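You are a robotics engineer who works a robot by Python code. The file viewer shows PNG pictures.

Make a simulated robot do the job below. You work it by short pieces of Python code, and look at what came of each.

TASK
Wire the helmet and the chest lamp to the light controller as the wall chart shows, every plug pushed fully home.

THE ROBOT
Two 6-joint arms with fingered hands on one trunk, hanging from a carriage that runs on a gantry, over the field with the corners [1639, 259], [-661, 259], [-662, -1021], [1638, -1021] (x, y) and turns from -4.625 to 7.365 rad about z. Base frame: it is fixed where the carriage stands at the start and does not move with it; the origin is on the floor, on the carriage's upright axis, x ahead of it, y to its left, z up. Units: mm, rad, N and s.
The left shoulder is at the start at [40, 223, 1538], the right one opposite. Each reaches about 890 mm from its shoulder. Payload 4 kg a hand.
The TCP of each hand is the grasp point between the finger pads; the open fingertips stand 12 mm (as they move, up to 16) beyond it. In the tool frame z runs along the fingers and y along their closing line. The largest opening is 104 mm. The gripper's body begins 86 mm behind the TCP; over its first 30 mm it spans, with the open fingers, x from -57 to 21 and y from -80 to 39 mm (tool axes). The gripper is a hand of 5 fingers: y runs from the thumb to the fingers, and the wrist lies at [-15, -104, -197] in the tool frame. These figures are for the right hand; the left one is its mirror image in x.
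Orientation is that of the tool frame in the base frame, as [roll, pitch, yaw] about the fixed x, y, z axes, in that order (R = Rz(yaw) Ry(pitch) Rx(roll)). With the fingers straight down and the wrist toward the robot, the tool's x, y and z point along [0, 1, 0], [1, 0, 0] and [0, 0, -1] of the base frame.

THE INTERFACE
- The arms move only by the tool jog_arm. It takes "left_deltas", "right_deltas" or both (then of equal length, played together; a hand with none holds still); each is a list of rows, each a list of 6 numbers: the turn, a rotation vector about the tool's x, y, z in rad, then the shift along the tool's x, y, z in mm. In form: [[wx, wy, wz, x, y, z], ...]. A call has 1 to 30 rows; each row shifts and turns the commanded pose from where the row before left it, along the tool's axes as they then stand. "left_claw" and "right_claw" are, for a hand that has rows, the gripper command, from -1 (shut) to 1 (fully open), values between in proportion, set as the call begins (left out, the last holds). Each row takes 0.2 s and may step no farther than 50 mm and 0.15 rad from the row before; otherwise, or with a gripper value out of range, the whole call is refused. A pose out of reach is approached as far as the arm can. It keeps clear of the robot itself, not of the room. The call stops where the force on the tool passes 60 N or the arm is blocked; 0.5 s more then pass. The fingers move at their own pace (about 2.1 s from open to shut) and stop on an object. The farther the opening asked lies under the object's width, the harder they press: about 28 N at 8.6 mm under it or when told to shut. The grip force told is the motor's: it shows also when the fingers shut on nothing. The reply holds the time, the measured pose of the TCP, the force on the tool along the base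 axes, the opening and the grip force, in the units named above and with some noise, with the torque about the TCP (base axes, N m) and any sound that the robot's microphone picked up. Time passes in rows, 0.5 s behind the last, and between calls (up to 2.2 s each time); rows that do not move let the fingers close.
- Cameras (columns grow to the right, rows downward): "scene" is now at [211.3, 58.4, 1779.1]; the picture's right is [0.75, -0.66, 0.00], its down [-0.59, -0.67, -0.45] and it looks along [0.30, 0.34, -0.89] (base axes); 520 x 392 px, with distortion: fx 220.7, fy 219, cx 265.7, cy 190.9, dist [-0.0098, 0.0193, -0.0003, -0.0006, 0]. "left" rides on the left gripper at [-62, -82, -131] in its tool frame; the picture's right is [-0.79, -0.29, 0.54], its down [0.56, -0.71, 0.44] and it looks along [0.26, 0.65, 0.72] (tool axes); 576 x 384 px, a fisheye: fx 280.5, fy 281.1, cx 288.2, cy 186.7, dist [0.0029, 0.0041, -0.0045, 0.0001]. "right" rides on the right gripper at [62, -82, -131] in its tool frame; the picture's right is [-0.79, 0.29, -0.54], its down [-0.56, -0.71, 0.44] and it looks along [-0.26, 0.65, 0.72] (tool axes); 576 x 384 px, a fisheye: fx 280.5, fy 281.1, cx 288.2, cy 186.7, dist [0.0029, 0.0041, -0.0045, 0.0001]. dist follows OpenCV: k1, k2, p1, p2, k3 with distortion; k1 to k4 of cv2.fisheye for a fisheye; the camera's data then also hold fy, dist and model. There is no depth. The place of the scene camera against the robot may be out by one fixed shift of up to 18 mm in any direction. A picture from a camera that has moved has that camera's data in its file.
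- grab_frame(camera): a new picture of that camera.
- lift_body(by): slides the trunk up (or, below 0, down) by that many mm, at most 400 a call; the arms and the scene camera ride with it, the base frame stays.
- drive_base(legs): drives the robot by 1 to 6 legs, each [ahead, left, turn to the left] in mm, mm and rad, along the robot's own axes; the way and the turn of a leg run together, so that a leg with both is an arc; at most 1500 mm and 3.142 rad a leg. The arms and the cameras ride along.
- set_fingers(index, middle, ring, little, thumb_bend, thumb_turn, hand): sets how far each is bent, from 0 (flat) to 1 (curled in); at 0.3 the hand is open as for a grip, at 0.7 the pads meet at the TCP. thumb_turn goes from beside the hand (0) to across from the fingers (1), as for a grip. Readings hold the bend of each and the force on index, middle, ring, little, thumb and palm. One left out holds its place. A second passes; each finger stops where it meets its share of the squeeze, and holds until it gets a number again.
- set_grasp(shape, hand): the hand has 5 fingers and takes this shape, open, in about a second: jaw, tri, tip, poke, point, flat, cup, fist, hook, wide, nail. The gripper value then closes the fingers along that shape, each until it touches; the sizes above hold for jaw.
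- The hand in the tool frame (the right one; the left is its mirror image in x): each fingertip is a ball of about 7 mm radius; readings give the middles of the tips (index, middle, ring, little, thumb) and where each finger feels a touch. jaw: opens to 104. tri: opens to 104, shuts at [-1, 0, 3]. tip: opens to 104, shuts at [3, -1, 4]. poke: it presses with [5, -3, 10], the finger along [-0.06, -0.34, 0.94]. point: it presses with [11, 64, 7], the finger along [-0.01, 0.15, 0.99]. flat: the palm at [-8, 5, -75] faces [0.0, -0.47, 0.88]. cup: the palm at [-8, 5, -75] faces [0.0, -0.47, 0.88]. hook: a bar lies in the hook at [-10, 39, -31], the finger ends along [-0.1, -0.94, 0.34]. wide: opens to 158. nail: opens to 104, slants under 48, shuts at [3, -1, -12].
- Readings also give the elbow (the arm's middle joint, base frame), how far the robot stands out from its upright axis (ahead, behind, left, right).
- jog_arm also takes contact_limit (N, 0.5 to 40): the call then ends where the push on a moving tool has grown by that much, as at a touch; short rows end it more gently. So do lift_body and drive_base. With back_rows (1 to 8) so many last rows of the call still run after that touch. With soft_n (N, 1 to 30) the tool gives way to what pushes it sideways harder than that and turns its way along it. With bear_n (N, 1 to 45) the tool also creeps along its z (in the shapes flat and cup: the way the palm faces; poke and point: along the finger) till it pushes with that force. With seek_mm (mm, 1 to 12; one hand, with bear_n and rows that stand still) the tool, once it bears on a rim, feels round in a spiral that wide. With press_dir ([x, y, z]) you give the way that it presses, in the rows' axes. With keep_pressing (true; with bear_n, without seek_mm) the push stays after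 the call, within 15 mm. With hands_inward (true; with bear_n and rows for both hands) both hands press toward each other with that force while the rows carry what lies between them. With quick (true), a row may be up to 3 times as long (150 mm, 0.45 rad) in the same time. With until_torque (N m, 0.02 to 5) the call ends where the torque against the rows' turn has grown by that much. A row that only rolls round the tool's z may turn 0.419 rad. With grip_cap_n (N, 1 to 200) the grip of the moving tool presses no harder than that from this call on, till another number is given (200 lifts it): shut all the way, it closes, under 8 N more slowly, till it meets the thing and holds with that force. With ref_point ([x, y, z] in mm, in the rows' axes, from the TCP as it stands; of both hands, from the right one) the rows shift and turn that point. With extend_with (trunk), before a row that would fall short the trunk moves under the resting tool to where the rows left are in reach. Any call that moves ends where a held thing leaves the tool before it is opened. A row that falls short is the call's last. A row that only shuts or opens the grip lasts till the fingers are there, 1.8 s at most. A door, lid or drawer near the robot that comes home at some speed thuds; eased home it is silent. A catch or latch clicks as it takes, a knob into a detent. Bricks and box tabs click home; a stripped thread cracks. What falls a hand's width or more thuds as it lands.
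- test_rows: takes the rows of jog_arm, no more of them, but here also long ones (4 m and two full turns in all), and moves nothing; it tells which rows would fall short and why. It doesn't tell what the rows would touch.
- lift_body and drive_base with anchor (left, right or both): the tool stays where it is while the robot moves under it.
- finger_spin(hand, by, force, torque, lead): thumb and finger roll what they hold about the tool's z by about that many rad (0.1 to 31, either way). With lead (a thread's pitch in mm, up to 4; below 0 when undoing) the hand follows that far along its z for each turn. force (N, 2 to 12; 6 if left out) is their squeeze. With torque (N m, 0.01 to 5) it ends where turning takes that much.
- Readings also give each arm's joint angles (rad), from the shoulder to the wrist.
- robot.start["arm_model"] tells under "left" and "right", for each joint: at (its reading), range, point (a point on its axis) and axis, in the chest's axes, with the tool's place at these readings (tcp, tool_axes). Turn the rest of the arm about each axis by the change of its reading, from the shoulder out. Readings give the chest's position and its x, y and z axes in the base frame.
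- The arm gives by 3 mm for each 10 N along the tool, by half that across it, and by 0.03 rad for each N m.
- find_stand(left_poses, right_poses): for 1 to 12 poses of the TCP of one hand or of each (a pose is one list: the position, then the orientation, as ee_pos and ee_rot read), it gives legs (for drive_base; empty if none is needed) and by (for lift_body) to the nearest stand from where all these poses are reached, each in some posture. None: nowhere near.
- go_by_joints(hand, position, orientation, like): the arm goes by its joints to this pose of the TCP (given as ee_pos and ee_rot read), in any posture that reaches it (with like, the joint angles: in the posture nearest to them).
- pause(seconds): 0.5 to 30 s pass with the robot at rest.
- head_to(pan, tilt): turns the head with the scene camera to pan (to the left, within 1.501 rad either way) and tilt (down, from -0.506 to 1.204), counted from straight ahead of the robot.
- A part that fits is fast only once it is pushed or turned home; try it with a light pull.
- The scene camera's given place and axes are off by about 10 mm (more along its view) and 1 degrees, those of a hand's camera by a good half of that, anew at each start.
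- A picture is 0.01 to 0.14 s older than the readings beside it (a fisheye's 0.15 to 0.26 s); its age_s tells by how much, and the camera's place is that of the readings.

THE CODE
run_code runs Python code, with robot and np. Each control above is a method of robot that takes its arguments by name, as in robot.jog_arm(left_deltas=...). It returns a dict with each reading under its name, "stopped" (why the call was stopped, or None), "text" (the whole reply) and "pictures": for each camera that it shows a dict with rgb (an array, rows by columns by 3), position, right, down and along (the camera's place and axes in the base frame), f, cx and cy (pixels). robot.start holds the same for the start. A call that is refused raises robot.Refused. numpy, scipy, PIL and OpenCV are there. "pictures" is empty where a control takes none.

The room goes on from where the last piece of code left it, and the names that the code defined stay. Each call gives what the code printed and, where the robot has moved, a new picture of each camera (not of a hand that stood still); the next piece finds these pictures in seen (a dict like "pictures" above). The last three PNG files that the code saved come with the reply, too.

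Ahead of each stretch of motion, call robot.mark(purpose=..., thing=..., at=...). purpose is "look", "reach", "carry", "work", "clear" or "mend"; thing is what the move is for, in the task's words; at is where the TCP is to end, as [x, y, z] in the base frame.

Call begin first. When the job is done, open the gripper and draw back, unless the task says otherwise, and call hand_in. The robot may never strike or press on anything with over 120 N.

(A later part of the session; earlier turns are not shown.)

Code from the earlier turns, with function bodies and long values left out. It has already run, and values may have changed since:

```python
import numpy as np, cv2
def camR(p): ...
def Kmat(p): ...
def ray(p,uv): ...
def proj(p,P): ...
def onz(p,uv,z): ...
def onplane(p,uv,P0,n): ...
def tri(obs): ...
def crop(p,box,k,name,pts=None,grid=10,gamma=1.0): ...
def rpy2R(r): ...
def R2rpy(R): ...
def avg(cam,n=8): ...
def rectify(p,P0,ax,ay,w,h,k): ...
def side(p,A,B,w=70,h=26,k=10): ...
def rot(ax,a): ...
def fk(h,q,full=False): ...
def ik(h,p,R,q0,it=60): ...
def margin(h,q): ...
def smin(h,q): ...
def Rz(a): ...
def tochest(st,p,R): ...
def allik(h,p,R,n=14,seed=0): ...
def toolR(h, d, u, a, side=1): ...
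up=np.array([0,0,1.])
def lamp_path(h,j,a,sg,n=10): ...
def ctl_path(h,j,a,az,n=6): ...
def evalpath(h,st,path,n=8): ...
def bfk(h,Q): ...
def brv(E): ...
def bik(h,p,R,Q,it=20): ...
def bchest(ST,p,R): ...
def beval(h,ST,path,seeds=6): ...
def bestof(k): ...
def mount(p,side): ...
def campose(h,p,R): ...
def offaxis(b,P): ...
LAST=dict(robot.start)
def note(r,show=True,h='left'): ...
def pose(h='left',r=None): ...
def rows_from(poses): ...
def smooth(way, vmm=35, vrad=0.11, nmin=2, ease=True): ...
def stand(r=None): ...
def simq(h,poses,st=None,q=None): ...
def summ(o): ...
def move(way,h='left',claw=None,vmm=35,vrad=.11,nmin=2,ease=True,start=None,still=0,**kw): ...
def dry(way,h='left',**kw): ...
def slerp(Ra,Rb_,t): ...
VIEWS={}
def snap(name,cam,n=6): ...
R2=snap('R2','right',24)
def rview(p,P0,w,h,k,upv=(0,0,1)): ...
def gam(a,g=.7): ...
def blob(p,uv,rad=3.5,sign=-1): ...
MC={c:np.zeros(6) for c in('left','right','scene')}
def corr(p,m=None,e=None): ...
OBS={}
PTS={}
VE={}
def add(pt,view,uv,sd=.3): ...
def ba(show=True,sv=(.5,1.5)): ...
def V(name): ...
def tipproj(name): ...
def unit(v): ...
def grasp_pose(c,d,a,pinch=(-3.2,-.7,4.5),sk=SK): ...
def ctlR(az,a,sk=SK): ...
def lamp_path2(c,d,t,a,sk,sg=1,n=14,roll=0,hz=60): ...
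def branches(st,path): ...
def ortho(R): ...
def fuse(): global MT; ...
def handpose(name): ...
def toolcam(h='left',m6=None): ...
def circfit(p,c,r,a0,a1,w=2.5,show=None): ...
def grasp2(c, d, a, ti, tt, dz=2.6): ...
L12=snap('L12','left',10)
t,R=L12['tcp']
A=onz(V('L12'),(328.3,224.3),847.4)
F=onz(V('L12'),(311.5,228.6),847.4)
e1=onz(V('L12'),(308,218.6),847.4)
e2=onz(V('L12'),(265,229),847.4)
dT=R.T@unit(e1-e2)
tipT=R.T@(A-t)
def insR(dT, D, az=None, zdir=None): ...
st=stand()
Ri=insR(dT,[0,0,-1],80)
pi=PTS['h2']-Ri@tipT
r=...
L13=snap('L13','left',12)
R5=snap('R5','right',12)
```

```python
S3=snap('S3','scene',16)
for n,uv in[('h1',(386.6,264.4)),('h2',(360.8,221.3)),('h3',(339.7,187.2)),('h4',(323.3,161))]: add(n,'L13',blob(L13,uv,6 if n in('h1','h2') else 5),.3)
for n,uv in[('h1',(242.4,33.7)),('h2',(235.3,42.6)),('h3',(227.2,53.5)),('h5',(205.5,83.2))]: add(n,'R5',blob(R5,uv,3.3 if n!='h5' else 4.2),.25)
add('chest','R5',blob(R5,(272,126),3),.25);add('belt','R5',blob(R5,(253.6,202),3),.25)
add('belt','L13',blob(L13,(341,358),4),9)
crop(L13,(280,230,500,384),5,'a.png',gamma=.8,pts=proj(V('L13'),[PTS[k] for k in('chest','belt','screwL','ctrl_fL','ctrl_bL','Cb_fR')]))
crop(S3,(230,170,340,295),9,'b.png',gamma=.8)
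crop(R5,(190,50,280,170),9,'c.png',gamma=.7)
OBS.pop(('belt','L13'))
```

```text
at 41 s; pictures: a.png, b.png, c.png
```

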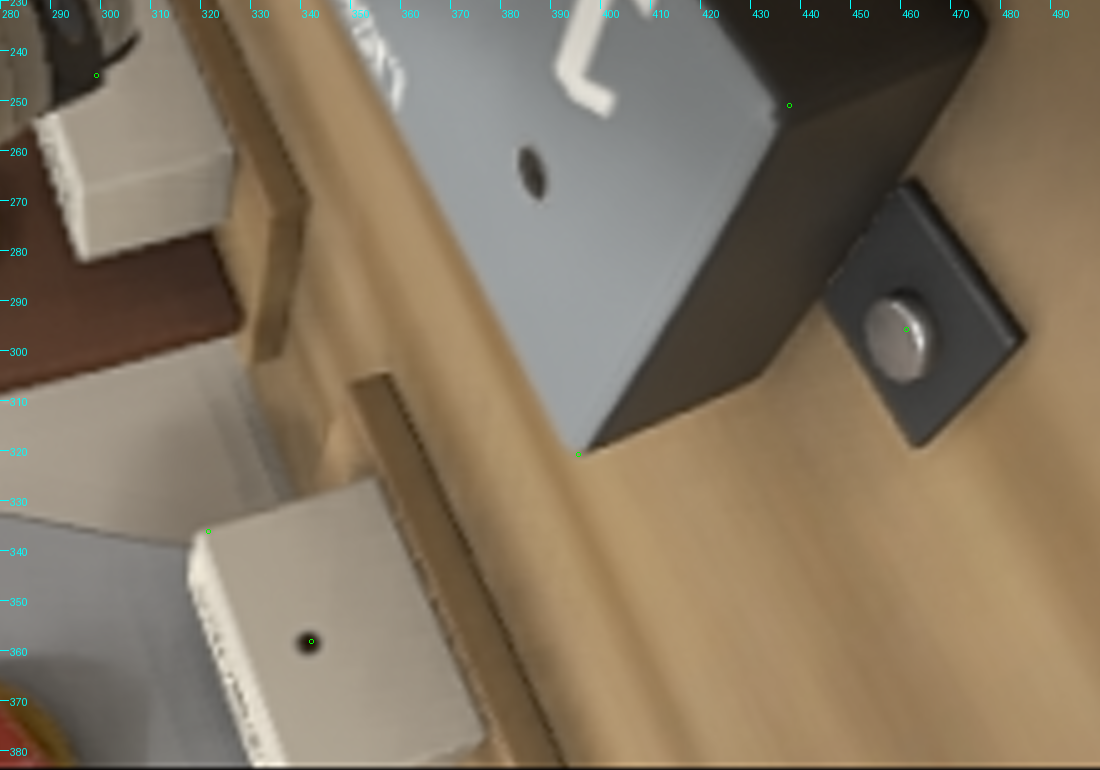

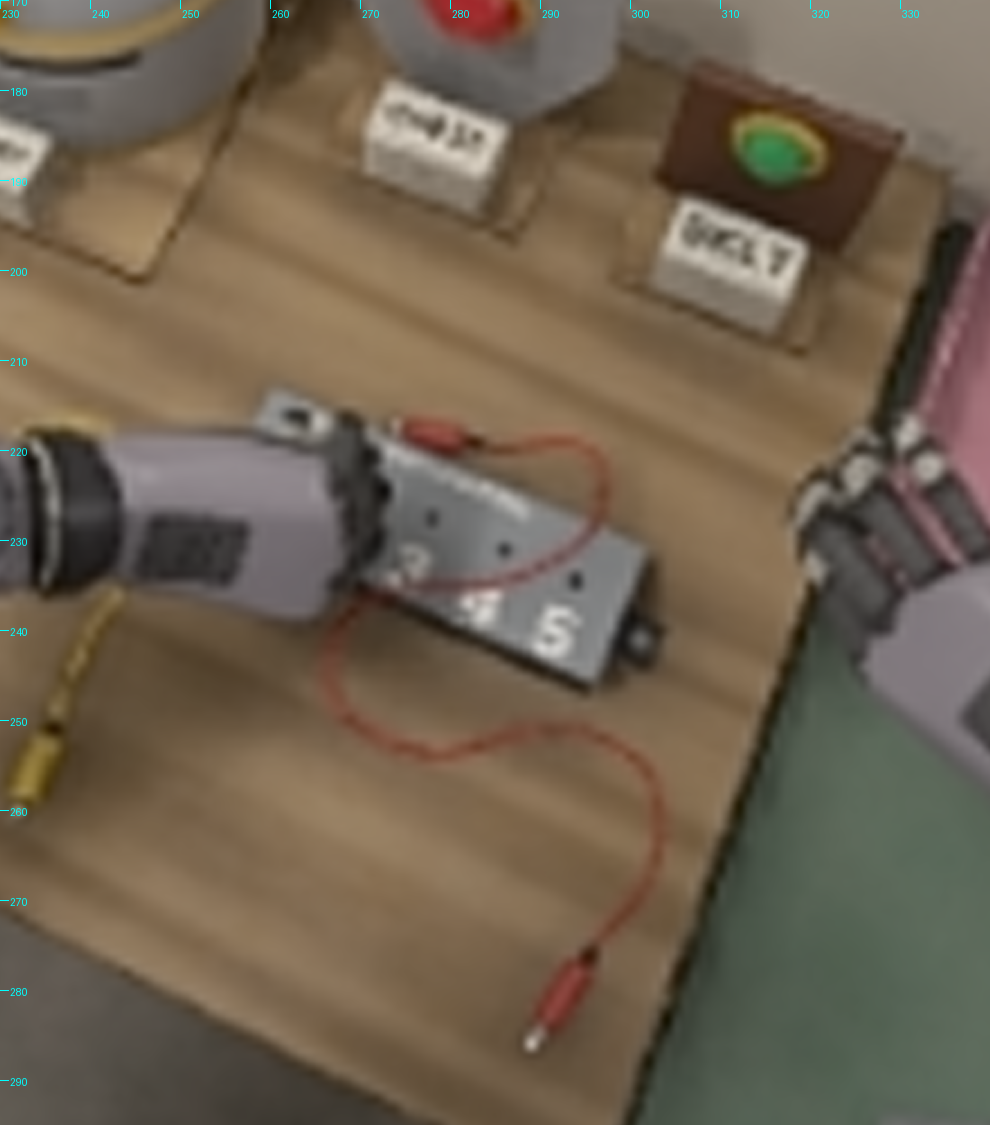

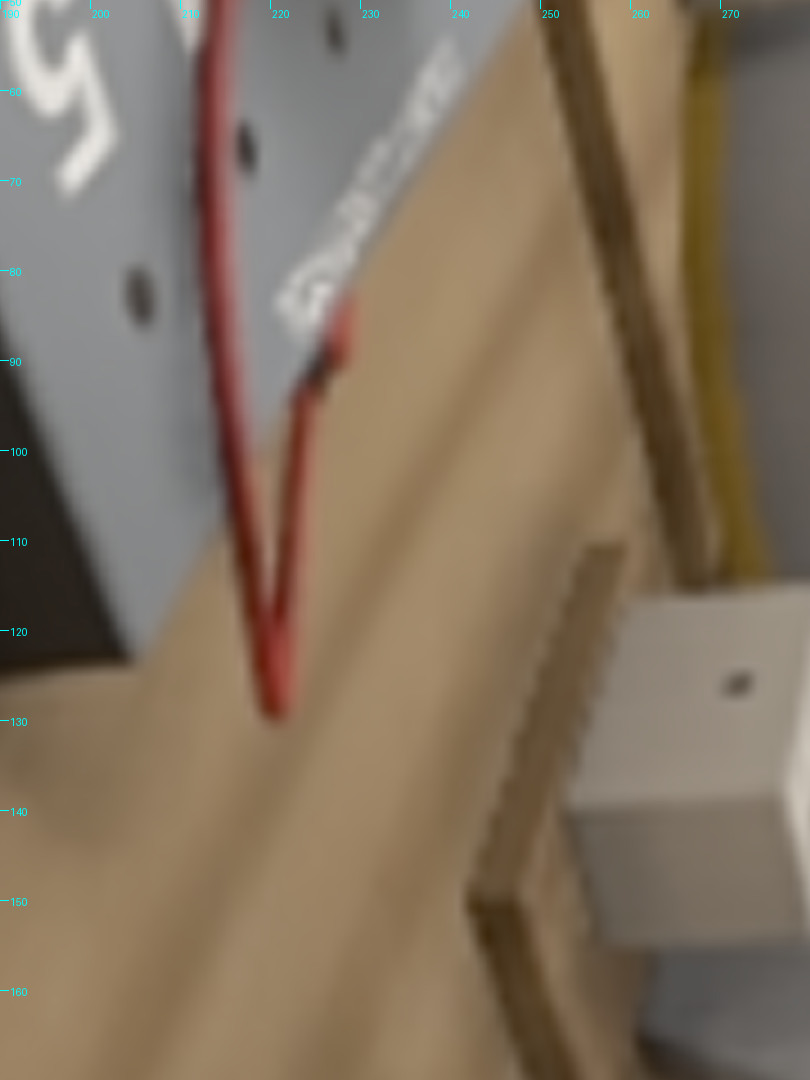

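```python
add('chest','L13',blob(L13,(341.8,358.5),4),.25);add('screwL','L13',(459.8,298),1.2);add('ctrl_bL','L13',(395.5,321),.7);add('ctrl_fL','L13',(435.5,252.5),.7)
for n,uv in[('h3',(278,227.5)),('h4',(286.1,231.1)),('h5',(294,234.5))]: add(n,'S3',blob(S3,uv,2),.25)
add('rA_tip2','S3',(288.7,286.8),.5)
fuse();ba(sv=(.55,1.3))
for nm,uv in[('relief',(282.8,219)),('body c',(278.2,218)),('front',(274.5,217.2))]: print(nm,onz(V('S3'),uv,847.3))
print('relief tri',tri([(V('S3'),(282.8,219)),(V('R5'),(225.3,91.5))]))
cab=[(286,219.8),(290,218.8),(294,219.3),(296.7,223),(296.3,228),(292.5,231.8),(286,234.4),(278,235.3),(272,236.3),(267.5,241),(267,248),(272,252.8),(279,253.8),(292,251),(301,256),(303,266),(295.7,276.2),(288.7,286.8)]
for uv,z in zip(cab,[848,852,860,868,872,872,872,872,868,858,848,845,844,844,844,844,847,847]): print(uv,onz(V('S3'),uv,z))
# lamp tops
for nm,a,b in[('chest plate top L',(268.5,157),None)]: pass
crop(S3,(205,130,340,215),8,'a.png',gamma=.9)
crop(R2,(255,0,380,215),5,'b.png',gamma=.8)
```

```text
left [ 3.6   3.14  9.58  4.65  5.76 -0.98] +- [0.41 0.35 0.58 1.69 2.09 2.03]
right [ 2.02  0.96  6.7  -2.39 -8.02  0.13] +- [0.79 0.9  0.81 2.13 1.67 1.86]
scene [11.94 -1.06 23.63  2.46  3.47  5.53] +- [7.19 6.39 2.91 6.6  7.68 3.34]
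L0 [ 0.15  0.62  0.05 -1.22  0.81 -0.16] rms 0.27 []
L13 [-0.34 -1.18 -0.2   0.91 -0.13  0.46] rms 0.49 [('ctrl_bL', [-1.2, 0.9]), ('ctrl_fL', [-0.2, 0.9])]
L2 [-1.18 -0.29  0.58  0.66 -1.68  0.22] rms 0.29 []
L3 [ 0.18  0.    0.38  0.28  0.04 -0.62] rms 0.26 []
L4 [ 0.63 -0.33 -0.72  0.34  1.01  0.35] rms 0.29 []
L5 [ 0.18  0.14 -0.1  -0.14  0.14  0.05] rms 0.18 []
L7 [-0.47 -0.41  0.37  0.21 -0.57 -0.14] rms 0.19 []
R0 [-0.19  0.34 -0.06 -0.87 -0.17 -0.17] rms 0.28 []
R2 [-0.53 -0.24 -0.22  0.64 -0.67 -0.22] rms 0.44 [('ctrl_fR', [1.3, 0.4])]
R3 [ 0.7   1.07  0.48 -0.58  0.98 -0.35] rms 0.29 [('ctrl_fR', [1.0, 0.3])]
R5 [ 0.12 -1.28 -0.06  0.74 -0.29  0.77] rms 0.11 []
S0 [-0.48  0.16 -0.03 -0.9  -5.24  0.36] rms 0.29 []
S2 [ 0.3  -0.11  0.06  0.65  1.81 -0.13] rms 0.27 []
S3 [ 0.17 -0.05  0.    0.24  0.92 -0.18] rms 0.10 []
Cb_fL [582.13 570.99 891.88] +- [1.08 0.95 1.09]
Cb_fR [643.58 570.85 891.46] +- [0.97 0.94 0.94]
Hb_fL [382.97 470.99 891.65] +- [0.82 0.89 1.38]
Hb_fR [446.22 471.28 891.3 ] +- [0.93 0.92 1.39]
belt [768.42 569.73 879.86] +- [0.77 0.94 0.71]
chest [613.51 569.75 879.52] +- [0.59 0.6  0.64]
corner [855.24 182.93 841.88] +- [1.84 0.81 1.31]
ctrl_bL [594.04 438.5  869.63] +- [0.52 0.6  0.67]
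ctrl_bR [782.01 438.97 869.7 ] +- [0.84 0.74 0.64]
ctrl_fL [594.08 371.06 869.54] +- [0.44 0.42 0.63]
ctrl_fR [781.7  371.68 869.41] +- [0.8  0.63 0.67]
h1 [618.75 410.8  870.19] +- [0.43 0.38 0.52]
h2 [653.63 410.78 870.2 ] +- [0.42 0.37 0.52]
h3 [688.51 410.76 870.21] +- [0.44 0.38 0.52]
h4 [723.4  410.73 870.22] +- [0.48 0.41 0.52]
h5 [758.29 410.72 870.22] +- [0.53 0.45 0.52]
rA_rel [821.23 268.06 847.28] +- [1.53 0.57 1.12]
rA_tip [813.06 221.48 847.28] +- [1.07 0.57 0.88]
rB_rel [620.22 305.56 848.84] +- [0.65 0.41 1.16]
rB_tip [612.47 263.76 847.77] +- [0.48 0.4  0.83]
screwL [581.71 405.57 845.52] +- [0.5  0.63 0.99]
slot [414.15 470.19 879.43] +- [0.61 0.64 0.73]
yA_rel [570.27 257.36 847.66] +- [0.44 0.44 0.96]
yA_tip [575.04 214.89 847.79] +- [0.43 0.48 0.71]
yU_rel [441.35 242.4  848.15] +- [1.2  1.44 2.94]
yU_tip [447.03 200.61 847.85] +- [0.72 1.07 0.9 ]
relief [689.52 461.61 847.3 ]
body c [669.74 457.47 847.3 ]
front [653.78 454.1  847.3 ]
relief tri (array([689.99, 458.36, 855.21]), [0.4, 0.4])
(286, 219.8) [703.46 463.79 848.  ]
(290, 218.8) [717.5  473.77 852.  ]
(294, 219.3) [734.09 475.84 860.  ]
(296.7, 223) [750.55 462.31 868.  ]
(296.3, 228) [756.96 439.98 872.  ]
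(292.5, 231.8) [748.79 418.42 872.  ]
(286, 234.4) [728.94 397.21 872.  ]
(278, 235.3) [701.03 380.13 872.  ]
(272, 236.3) [680.38 367.17 868.  ]
(267.5, 241) [670.95 344.26 858.  ]
(267, 248) [680.16 319.64 848.  ]
(272, 252.8) [706.21 311.2  845.  ]
(279, 253.8) [733.29 319.6  844.  ]
(292, 251) [776.52 351.97 844.  ]
(301, 256) [816.61 348.67 844.  ]
(303, 266) [837.47 315.84 844.  ]
(295.7, 276.2) [825.09 268.12 847.  ]
(288.7, 286.8) [815. 222. 847.]
at 41 s; pictures: a.png, b.png
```

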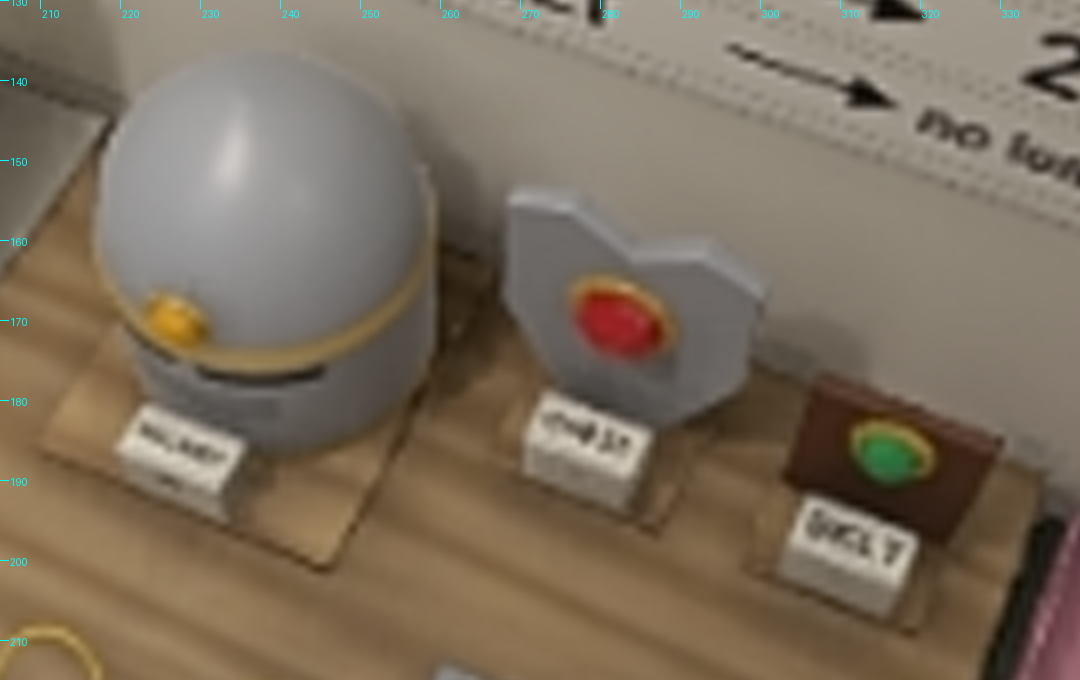

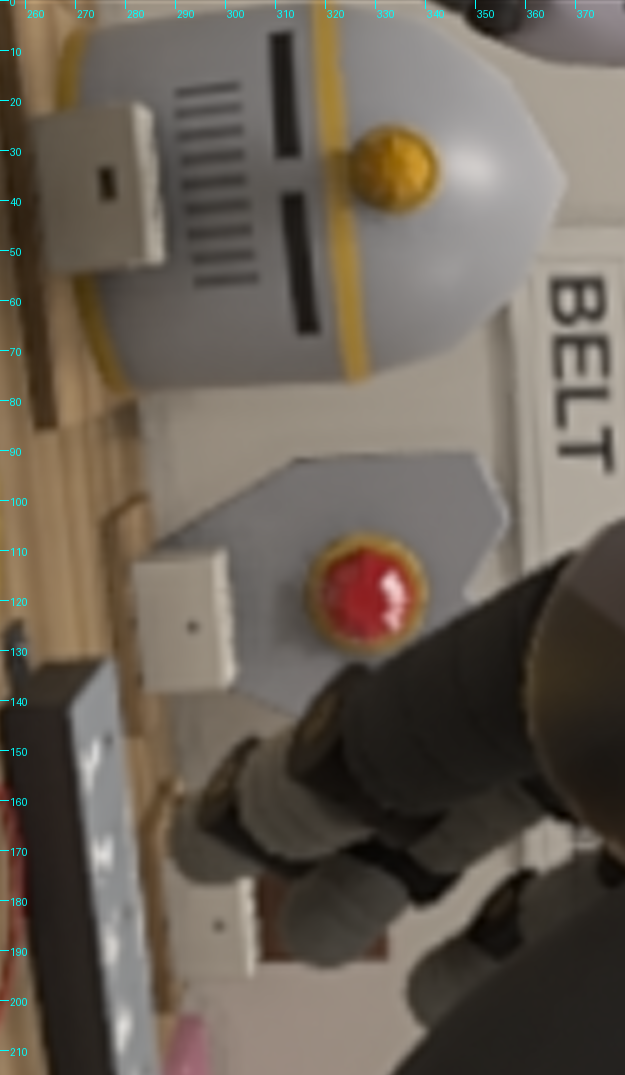

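```python
from scipy import ndimage as ndi
def redness(p):
    a=p['rgb'].astype(float);return (a[...,0]-1.55*a[...,1]+0.1*a[...,2])/(a.sum(2)+30)*3
def yellowness(p):
    a=p['rgb'].astype(float);return (a[...,1]-1.75*a[...,2])/(a.sum(2)+30)*3
def samp(M,uv): uv=np.array(uv).reshape(-1,2);return ndi.map_coordinates(M,[uv[:,1],uv[:,0]],order=1,mode='nearest')
MR={v:ndi.gaussian_filter(redness(VIEWS[v]),.7) for v in('S3','R5','L13')}
for uv in [(282.8,219),(286,219.8),(288,219.5),(290,218.8),(292,218.6),(294,219.3),(295.8,221),(296.7,223),(296.8,226),(296,228.5),(292.5,231.8),(286,234.4)]:
    zs=np.arange(842,890,.25);Pz=np.array([onz(V('S3'),uv,z) for z in zs])
    a=samp(MR['R5'],proj(V('R5'),Pz));b=samp(MR['L13'],proj(V('L13'),Pz))
    pk=lambda s_:[Pz[i].round(1).tolist() for i in range(1,len(zs)-1) if s_[i]>s_[i-1] and s_[i]>=s_[i+1] and s_[i]>.15]
    print(uv,'R',pk(a),'L',pk(b))
pl=V('R2');print('chest plate',[onplane(pl,uv,[0,606,0],[0,1,0]) for uv in[(349.5,90),(356.5,104),(314,92)]],'helmet top',onplane(pl,(368.5,36),[0,590,0],[0,1,0]),'jewel',onplane(pl,(333,34),[0,500,0],[0,1,0]),'belt top',onplane(pl,(332.5,192),[0,606,0],[0,1,0]))
print(tri([(V('R2'),(333.5,34)),(V('L0'),(302,283)),(V('S3'),(226.8,170))]),tri([(V('R2'),(328,118.5)),(V('S3'),(282.3,170.2)),(V('S0'),(248.5,138.3))]),tri([(V('R2'),(349.5,90)),(V('S3'),(268.7,155.2)),(V('S0'),(233.7,137.3))]))
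```

```text
(282.8, 219) R [[689.9, 459.6, 853.0], [690.0, 459.1, 854.2]] L []
(286, 219.8) R [[703.3, 464.8, 845.2], [703.9, 461.1, 855.5]] L []
(288, 219.5) R [[710.7, 468.9, 847.5], [711.1, 466.1, 855.0], [711.2, 465.7, 856.3]] L [[711.3, 464.3, 860.0]]
(290, 218.8) R [[717.4, 474.8, 849.2], [717.6, 473.2, 853.5]] L []
(292, 218.6) R [[725.0, 477.8, 853.0]] L [[725.0, 477.3, 854.5]]
(294, 219.3) R [[734.0, 477.4, 856.0]] L [[734.0, 476.9, 857.2], [734.8, 464.8, 889.0]]
(295.8, 221) R [[743.8, 471.6, 861.0]] L [[743.8, 471.4, 861.5], [743.8, 471.0, 862.5], [744.2, 462.1, 886.2]]
(296.7, 223) R [[750.5, 463.1, 865.8]] L [[750.5, 463.1, 865.8], [750.7, 455.7, 886.0]]
(296.8, 226) R [[755.7, 449.7, 869.8], [755.7, 448.4, 873.2], [755.7, 448.1, 874.2]] L [[755.7, 449.7, 869.5]]
(296, 228.5) R [[756.6, 437.2, 872.8], [756.6, 434.7, 880.0]] L [[756.6, 437.4, 872.2]]
(292.5, 231.8) R [[748.8, 418.0, 873.2]] L [[748.8, 418.2, 872.8]]
(286, 234.4) R [[728.9, 397.4, 871.5]] L [[728.4, 401.8, 856.5], [728.5, 401.0, 859.0], [729.0, 396.8, 873.5]]
chest plate [array([ 540.34,  606.  , 1015.65]), array([ 574.76,  606.  , 1031.04]), array([541.54, 606.  , 930.74])] helmet top [ 413.42  590.   1065.91] jewel [415.28 500.   985.63] belt top [807.24 606.   963.91]
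(array([414.04, 508.9 , 988.2 ]), [1.6, 1.7, 2.3]) (array([612.48, 620.72, 961.  ]), [1.7, 1.2, 2.5]) (array([ 543.43,  629.22, 1016.92]), [0.8, 0.5, 0.9])
at 41 s; pictures: none, as the robot has not moved
```

```python
def downR(hd,lean=0,roll=0):
    y=np.array([np.cos(np.radians(hd)),np.sin(np.radians(hd)),0]);z=-up;R=np.array([np.cross(y,z),y,z]).T
    return R@rot([0,1,0],lean)@rot([1,0,0],roll)
t,R=pose();st=stand()
tr,Rr=pose('right');print('right tips',tr+np.array(LAST['right_fingertips'])@Rr.T)
Rl=downR(103);pl=np.array([727,476.5,856.])
way=[(np.array([650,395,965.]),toolR('left',[0.25,-.7,-.65],[0,-.65,.7],.55)),(np.array([680,420,960.]),downR(50,-.2)),(pl+[0,0,70],downR(98)),(pl+[0,0,30],Rl)]
for w in(way,way[1:],way[2:]):
    ps=smooth([(t,R)]+w+[(pl,Rl)]);summ(simq('left',ps))
    print('  cam',np.array([p+R_@toolcam()['position'] for p,R_ in ps]).min(0),len(ps))
dry(way+[(pl,Rl)])
q=simq('left',smooth([(t,R)]+way+[(pl,Rl)]))[-1][3]
for tgt,hd in(([620,335,856],180),([640,335,856],180),([640,335,856],170)):
    ps=smooth([(pl,Rl),(pl+[0,0,90],Rl),(np.array(tgt)+[0,-20,80],downR(hd)),(np.array(tgt,float),downR(hd))]);summ(simq('left',ps,q=q))
```

```text
right tips [[ 836.12  448.42  956.75]
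 [ 838.74  462.06  970.47]
 [ 842.97  473.23  988.6 ]
 [ 852.98  475.83 1017.78]
 [ 953.07  448.35  943.33]]
ok True margin 0.2 sing 0.53 maxdq 0.22 q end [ 0.28 -0.16  0.71 -0.95 -0.65  1.32]
  cam [548.03 277.99 938.61] 28
ok True margin 0.2 sing 0.53 maxdq 0.22 q end [ 0.28 -0.16  0.71 -0.95 -0.65  1.32]
  cam [548.03 275.88 938.61] 27
ok True margin 0.2 sing 0.19 maxdq 0.39 q end [ 0.28 -0.16  0.71 -0.95 -0.65  1.32]
  cam [548.03 284.77 938.61] 24
ok True margin 0.2 sing 0.53 maxdq 0.22 q end [ 0.28 -0.16  0.71 -0.95 -0.65  1.32]
27 every row is in reach
left fingertips at the last pose, as now bent (base frame): [[733.0, 486.0, 854.0], [720.0, 470.0, 914.0], [704.0, 465.0, 921.0], [689.0, 459.0, 927.0], [739.0, 479.0, 857.0]]
ok True margin 0.1 sing 0.59 maxdq 0.19 q end [ 0.1  -0.21  0.97 -0.78 -1.47  2.28]
ok True margin 0.07 sing 0.59 maxdq 0.19 q end [ 0.13 -0.24  0.92 -0.81 -1.47  2.31]
ok True margin 0.06 sing 0.59 maxdq 0.19 q end [ 0.07 -0.25  0.97 -0.89 -1.38  2.17]
at 41 s; pictures: scene
```

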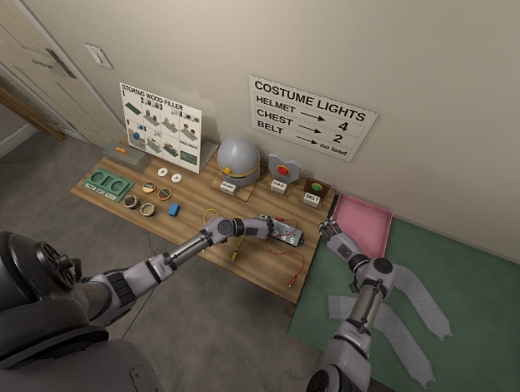

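```python
Rl=downR(95);pl=np.array([729,476.,856.])
robot.mark(purpose='mend',thing='red lead behind the controller',at=[float(x) for x in pl])
r=note(robot.set_grasp(shape='tri',hand='left'));print(r['left_fingertips'],r['left_bend'])
t,R=pose()
way=[(np.array([652,398,965.]),toolR('left',[0.25,-.7,-.65],[0,-.65,.7],.55)),(np.array([680,425,960.]),downR(48,-.2)),(pl+[-4,-2,70],downR(90)),(pl+[0,0,28],Rl)]
ps=smooth([(t,R)]+way,30,.11);summ(simq('left',ps));rows=rows_from(ps)
r=note(robot.jog_arm(left_deltas=rows,right_deltas=[[0]*6]*len(rows),left_claw=-.45,right_claw=-.4));print(r['left_fingertips'],r['left_bend'],r['chest position'])
L14=snap('L14','left',10);R6=snap('R6','right',10)
LEAD=np.array([(670,456,850.5),(690,459.5,853.5),(704,463,853),(711,467,853),(718,473,853),(725,477.5,854),(734,477,857),(744,471.5,861.5),(750.5,463,866),(756,450,870)])
crop(L14,(120,150,400,384),4.5,'a.png',gamma=.8,pts=proj(V('L14'),LEAD))
crop(R6,(170,20,330,190),6,'b.png',gamma=.7,pts=proj(V('R6'),LEAD))
```

```text
t 41.8 stop: None | left [647.0, 406.5, 923.4] [3.072, -0.978, 1.484] F [0.3, 0.3, 0.3] T [-0.01, 0.03, 0.0] gap 94.3 grip 0.1
[[-9.9, 52.0, 5.0], [10.1, 50.8, 5.1], [26.1, -7.0, -56.2], [42.4, -10.5, -64.5], [-1.0, -53.3, 3.3]] [0.33, 0.37, 0.96, 0.98, 0.34, 0.98]
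ok True margin 0.22 sing 0.53 maxdq 0.22 q end [ 0.21 -0.17  0.94 -0.75 -0.68  0.97]
t 47.3 stop: None | left [730.4, 475.4, 884.4] [-3.132, -0.001, -3.054] F [0.4, 0.1, -0.2] T [-0.01, 0.0, -0.02] gap 28.7 grip 0.1
   extra {"left joints allow a turn about the tool's z of": [1.745, -0.175], "right joints allow a turn about the tool's z of": [0.698, 0.0]}
[[-7.8, 21.1, 3.9], [10.0, 22.7, 4.1], [25.5, -7.4, -55.1], [41.4, -10.4, -60.5], [0.6, -21.0, 3.0]] [0.59, 0.59, 0.95, 0.96, 0.59, 1.0] [720.3, -93.0, 1527.9]
L14 mount [ -62.5   -82.55 -130.58]
R6 mount [  62.75  -83.49 -131.52]
at 47 s; pictures: scene, right, left, a.png, b.png
```

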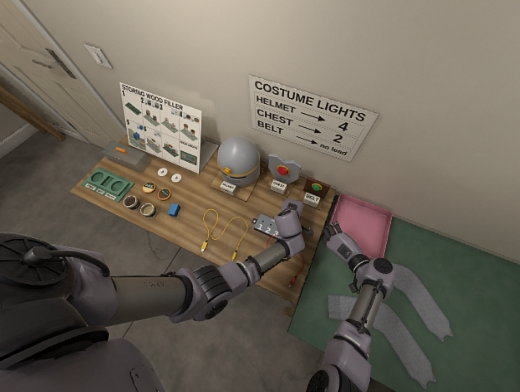

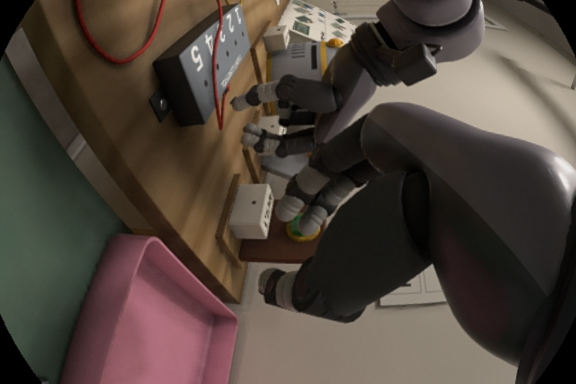

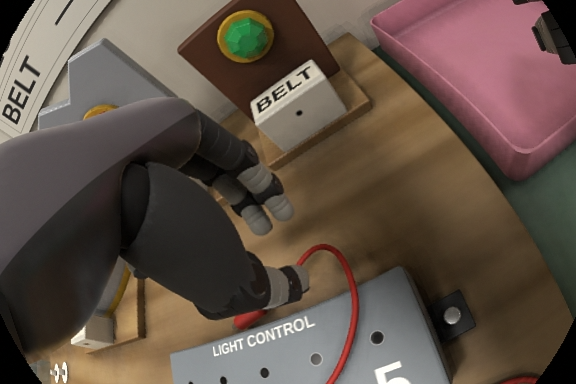

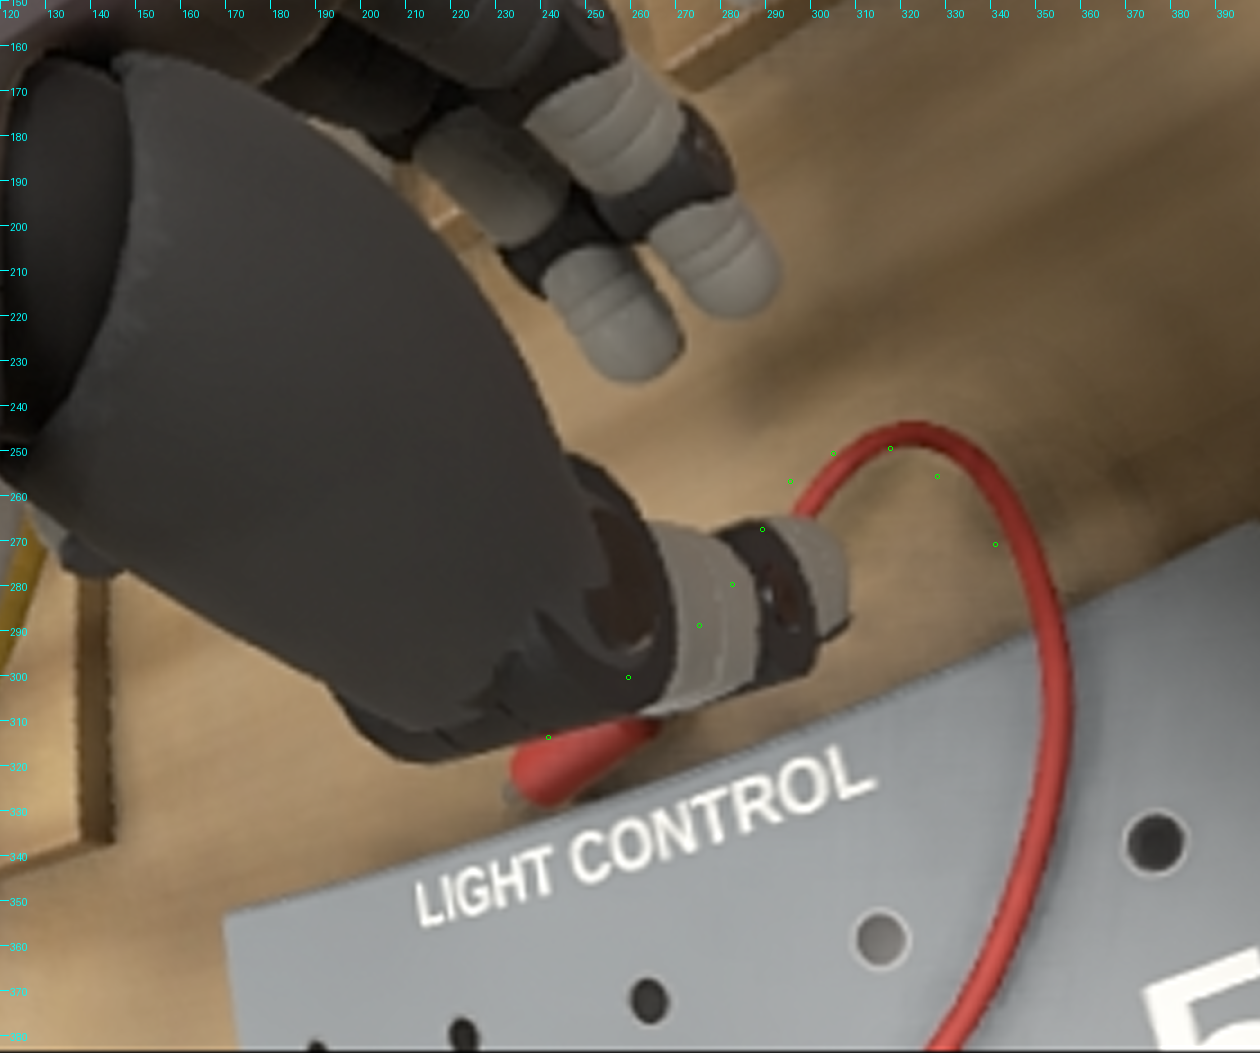

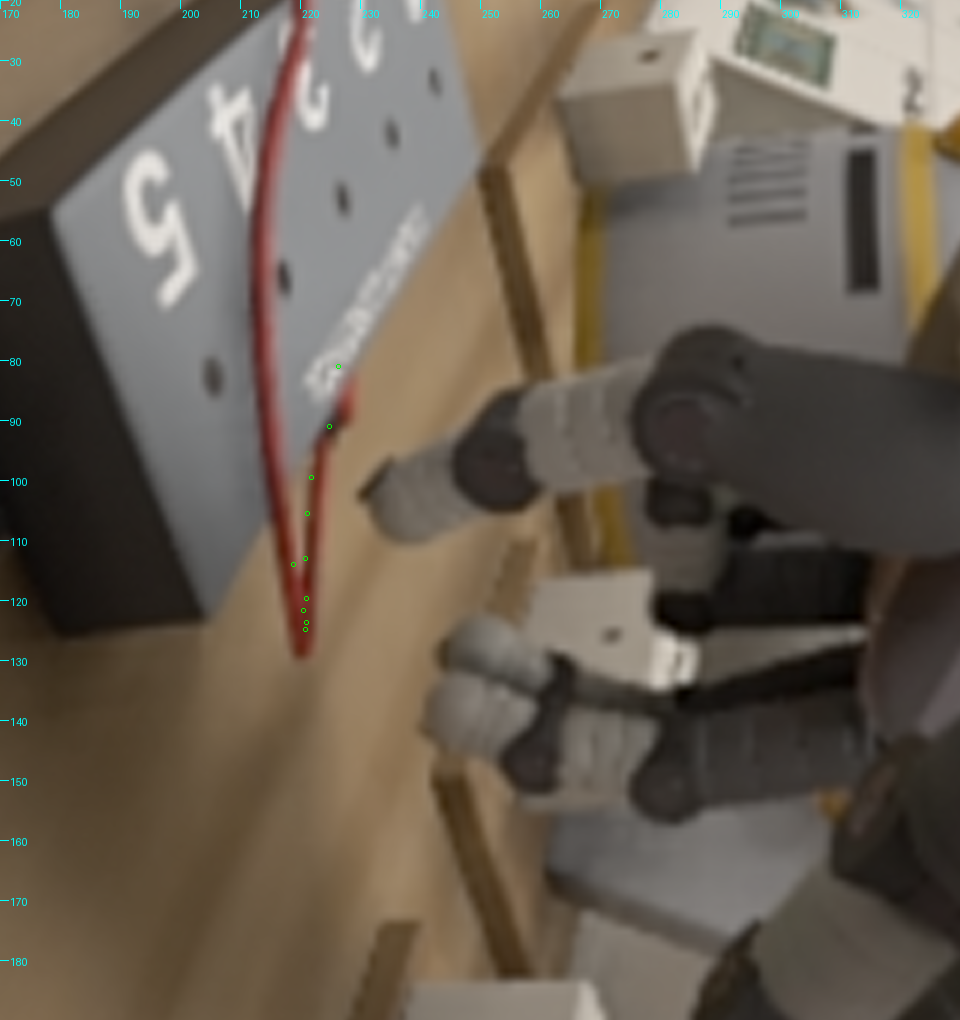

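```python
for n,uv,rad in[('h5',(376.8,337.3),7.0),('h4',(315.6,358.6),6.0),('h3',(264.3,372.3),7)]:
    b=blob(L14,uv,rad);print(n,b);add(n,'L14',uv,.35)
add('belt','L14',blob(L14,(299,113),4.5),.25);add('ctrl_bL','L14',(169.5,353),.7)
for n,uv in[('h1',(242.4,33.7)),('h2',(235.3,42.6)),('h3',(227.2,53.5)),('h5',(205.5,83.2)),('belt',(253.6,202))]: add(n,'R6',blob(R6,uv,3.3 if n!='h5' else 4.2),.25)
add('slot','R6',blob(R6,(278.3,29.3),3),.25)
fuse();ba(show=False,sv=(.6,1.4));print(MC,VE['L14'],[PTS[k] for k in('h2','h4','chest','slot')])
M6=ndi.gaussian_filter(redness(R6),.7)
for uv in[(299,263),(305,254.5),(313,248.5),(322.5,246),(332,249),(340,257),(348,272)]:
    zs=np.arange(843,880,.25);Pz=np.array([onz(V('L14'),uv,z) for z in zs]);a=samp(M6,proj(V('R6'),Pz))
    print(uv,[Pz[i].round(1).tolist() for i in range(1,len(zs)-1) if a[i]>a[i-1] and a[i]>=a[i+1] and a[i]>.15])
print(handpose('L14')[0])
```

```text
h5 (376.80092724123915, 337.29737087020266)
h4 (315.36961103940956, 358.5205857560934)
h3 (264.1453770674134, 372.3721737173201)
{'left': array([ 3.32,  3.17,  9.54,  4.85,  6.54, -0.2 ]), 'right': array([ 1.04,  1.32,  7.28, -1.05, -7.12,  0.96]), 'scene': array([11.9 , -0.66, 22.35,  3.01,  4.14,  5.8 ])} [-2.2  -0.6  -1.7   1.05 -0.35  3.47] [array([654.2 , 411.21, 869.39]), array([724.16, 411.21, 869.4 ]), array([613.67, 570.3 , 878.83]), array([414.08, 470.52, 878.76])]
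(299, 263) [[721.7, 475.6, 851.5], [722.9, 474.5, 854.0]]
(305, 254.5) [[728.4, 478.5, 853.2]]
(313, 248.5) [[735.9, 478.6, 855.5]]
(322.5, 246) [[744.4, 474.7, 860.5]]
(332, 249) [[750.3, 468.8, 863.2]]
(340, 257) [[754.4, 460.3, 867.2]]
(348, 272) [[756.3, 449.7, 869.0], [757.5, 448.3, 873.0]]
[729.87 475.19 887.01]
at 47 s; pictures: none, as the robot has not moved
```

```python
h=handpose('L14');h=((h[0]+pose()[0])/2,h[1])
pl=np.array([729,477.5,855.5])
r=move([(pl,Rl)],start=h,claw=-.55,vmm=5,vrad=.05,ease=False,contact_limit=2.5)
print(r['left_finger forces'])
r=note(robot.jog_arm(left_deltas=[[0]*6]*3,left_claw=-1,grip_cap_n=20));print(r['left_finger forces'],r['left_fingertips'])
L15=snap('L15','left',6);R7=snap('R7','right',6)
crop(L15,(170,170,380,340),5,'a.png',gamma=.8)
crop(R7,(180,60,300,160),8,'b.png',gamma=.7)
```

```text
t 49.2 stop: None | left [728.5, 478.2, 854.0] [3.141, 0.006, -3.054] F [-0.8, 0.8, 1.1] T [-0.03, 0.0, -0.02] gap 23.3 grip 0.1
   extra {'left_touch': [None, None, None, None, [0.1, -37.3, -14.9]], "left joints allow a turn about the tool's z of": [1.571, -0.698]}
[0.1, 0.1, 0.0, 0.1, 1.5, 0.1]
t 51.1 stop: None | left [729.6, 476.4, 854.8] [3.141, 0.005, -3.054] F [0.3, -0.4, -0.2] T [0.01, 0.0, 0.0] gap 0.0 grip 20.2
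   extra {'left_mean force': [0.06, 0.45, 0.16], 'right_mean force': [0.04, 0.28, 0.05], "left joints allow a turn about the tool's z of": [1.571, -0.698]}
[0.0, 0.0, 0.0, 0.0, 0.0, 0.0] [[-5.8, 4.2, 3.5], [10.3, 0.8, 4.5], [26.0, -6.5, -55.5], [42.2, -10.4, -63.1], [0.3, -4.9, 3.9]]
L15 mount [ -62.06  -81.41 -129.74]
R7 mount [  62.68  -83.49 -131.44]
at 51 s; pictures: scene, left, a.png, b.png
```

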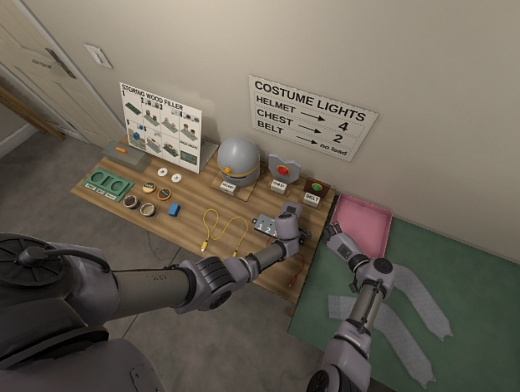

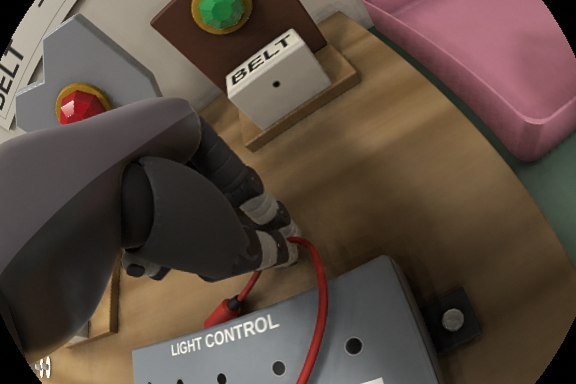

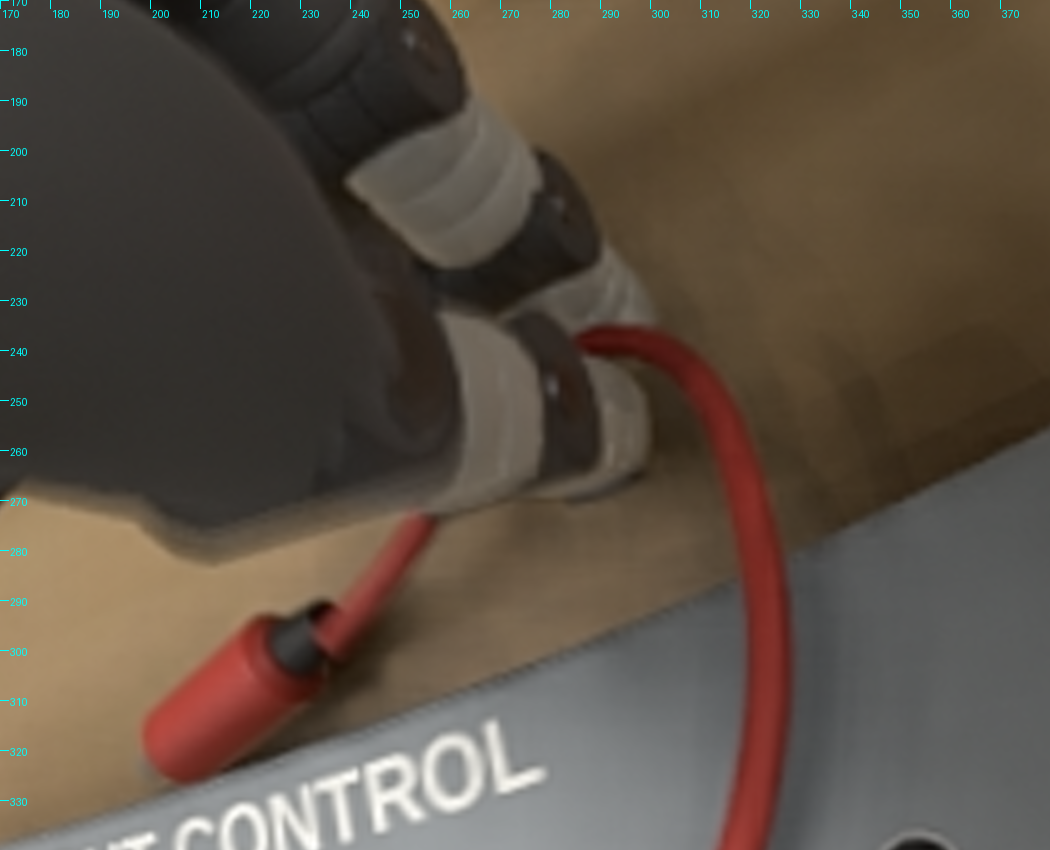

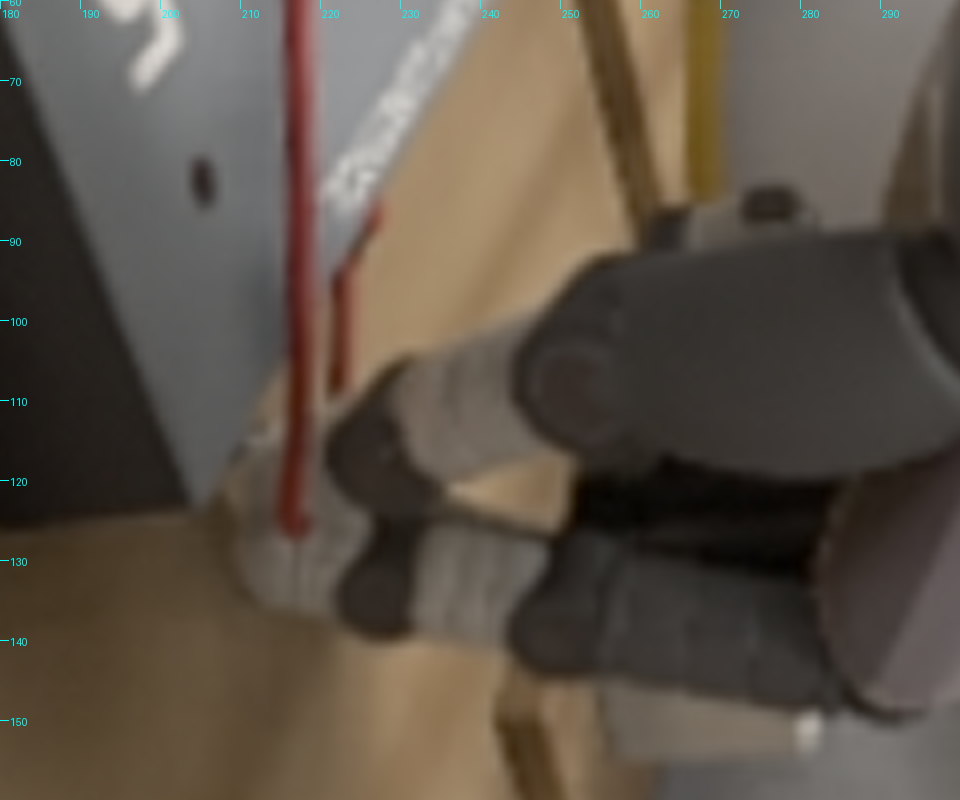

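```python
t,R=pose()
robot.mark(purpose='mend',thing='red lead: lift the plug out from behind the controller',at=[720,470,945])
r=move([(t+[0,3,45],R),(np.array([715,462,945.]),Rz(.15)@R)],vmm=14)
print(r['left_finger forces'],r['left_fingertips'])
L16=snap('L16','left',6);R8=snap('R8','right',6);S4=snap('S4','scene',6)
crop(L16,(150,170,400,384),4.5,'a.png',gamma=.8)
crop(R8,(180,0,380,180),5,'b.png',gamma=.7)
```

```text
t 53.4 stop: None | left [724.8, 472.8, 924.5] [3.141, 0.005, -2.973] F [-0.2, -0.1, 0.0] T [-0.01, -0.01, -0.04] gap 0.0 grip 19.9
   extra {'left hand out of reach, approached as far as the arm can': "row 7 (row 7: the arm would meet the robot's body; short by 9.0 mm and 0.017 rad)", "left joints allow a turn about the tool's z of": [2.269, 0.0]}
[0.0, 0.0, 0.1, 0.0, 0.0, 0.0] [[-5.8, 4.2, 3.5], [10.3, 0.8, 4.5], [26.9, -4.1, -66.1], [42.9, -7.1, -69.9], [0.4, -4.7, 4.3]]
L16 mount [ -61.85  -81.96 -129.94]
R8 mount [  62.61  -83.47 -131.51]
at 53 s; pictures: scene, left, a.png, b.png
```

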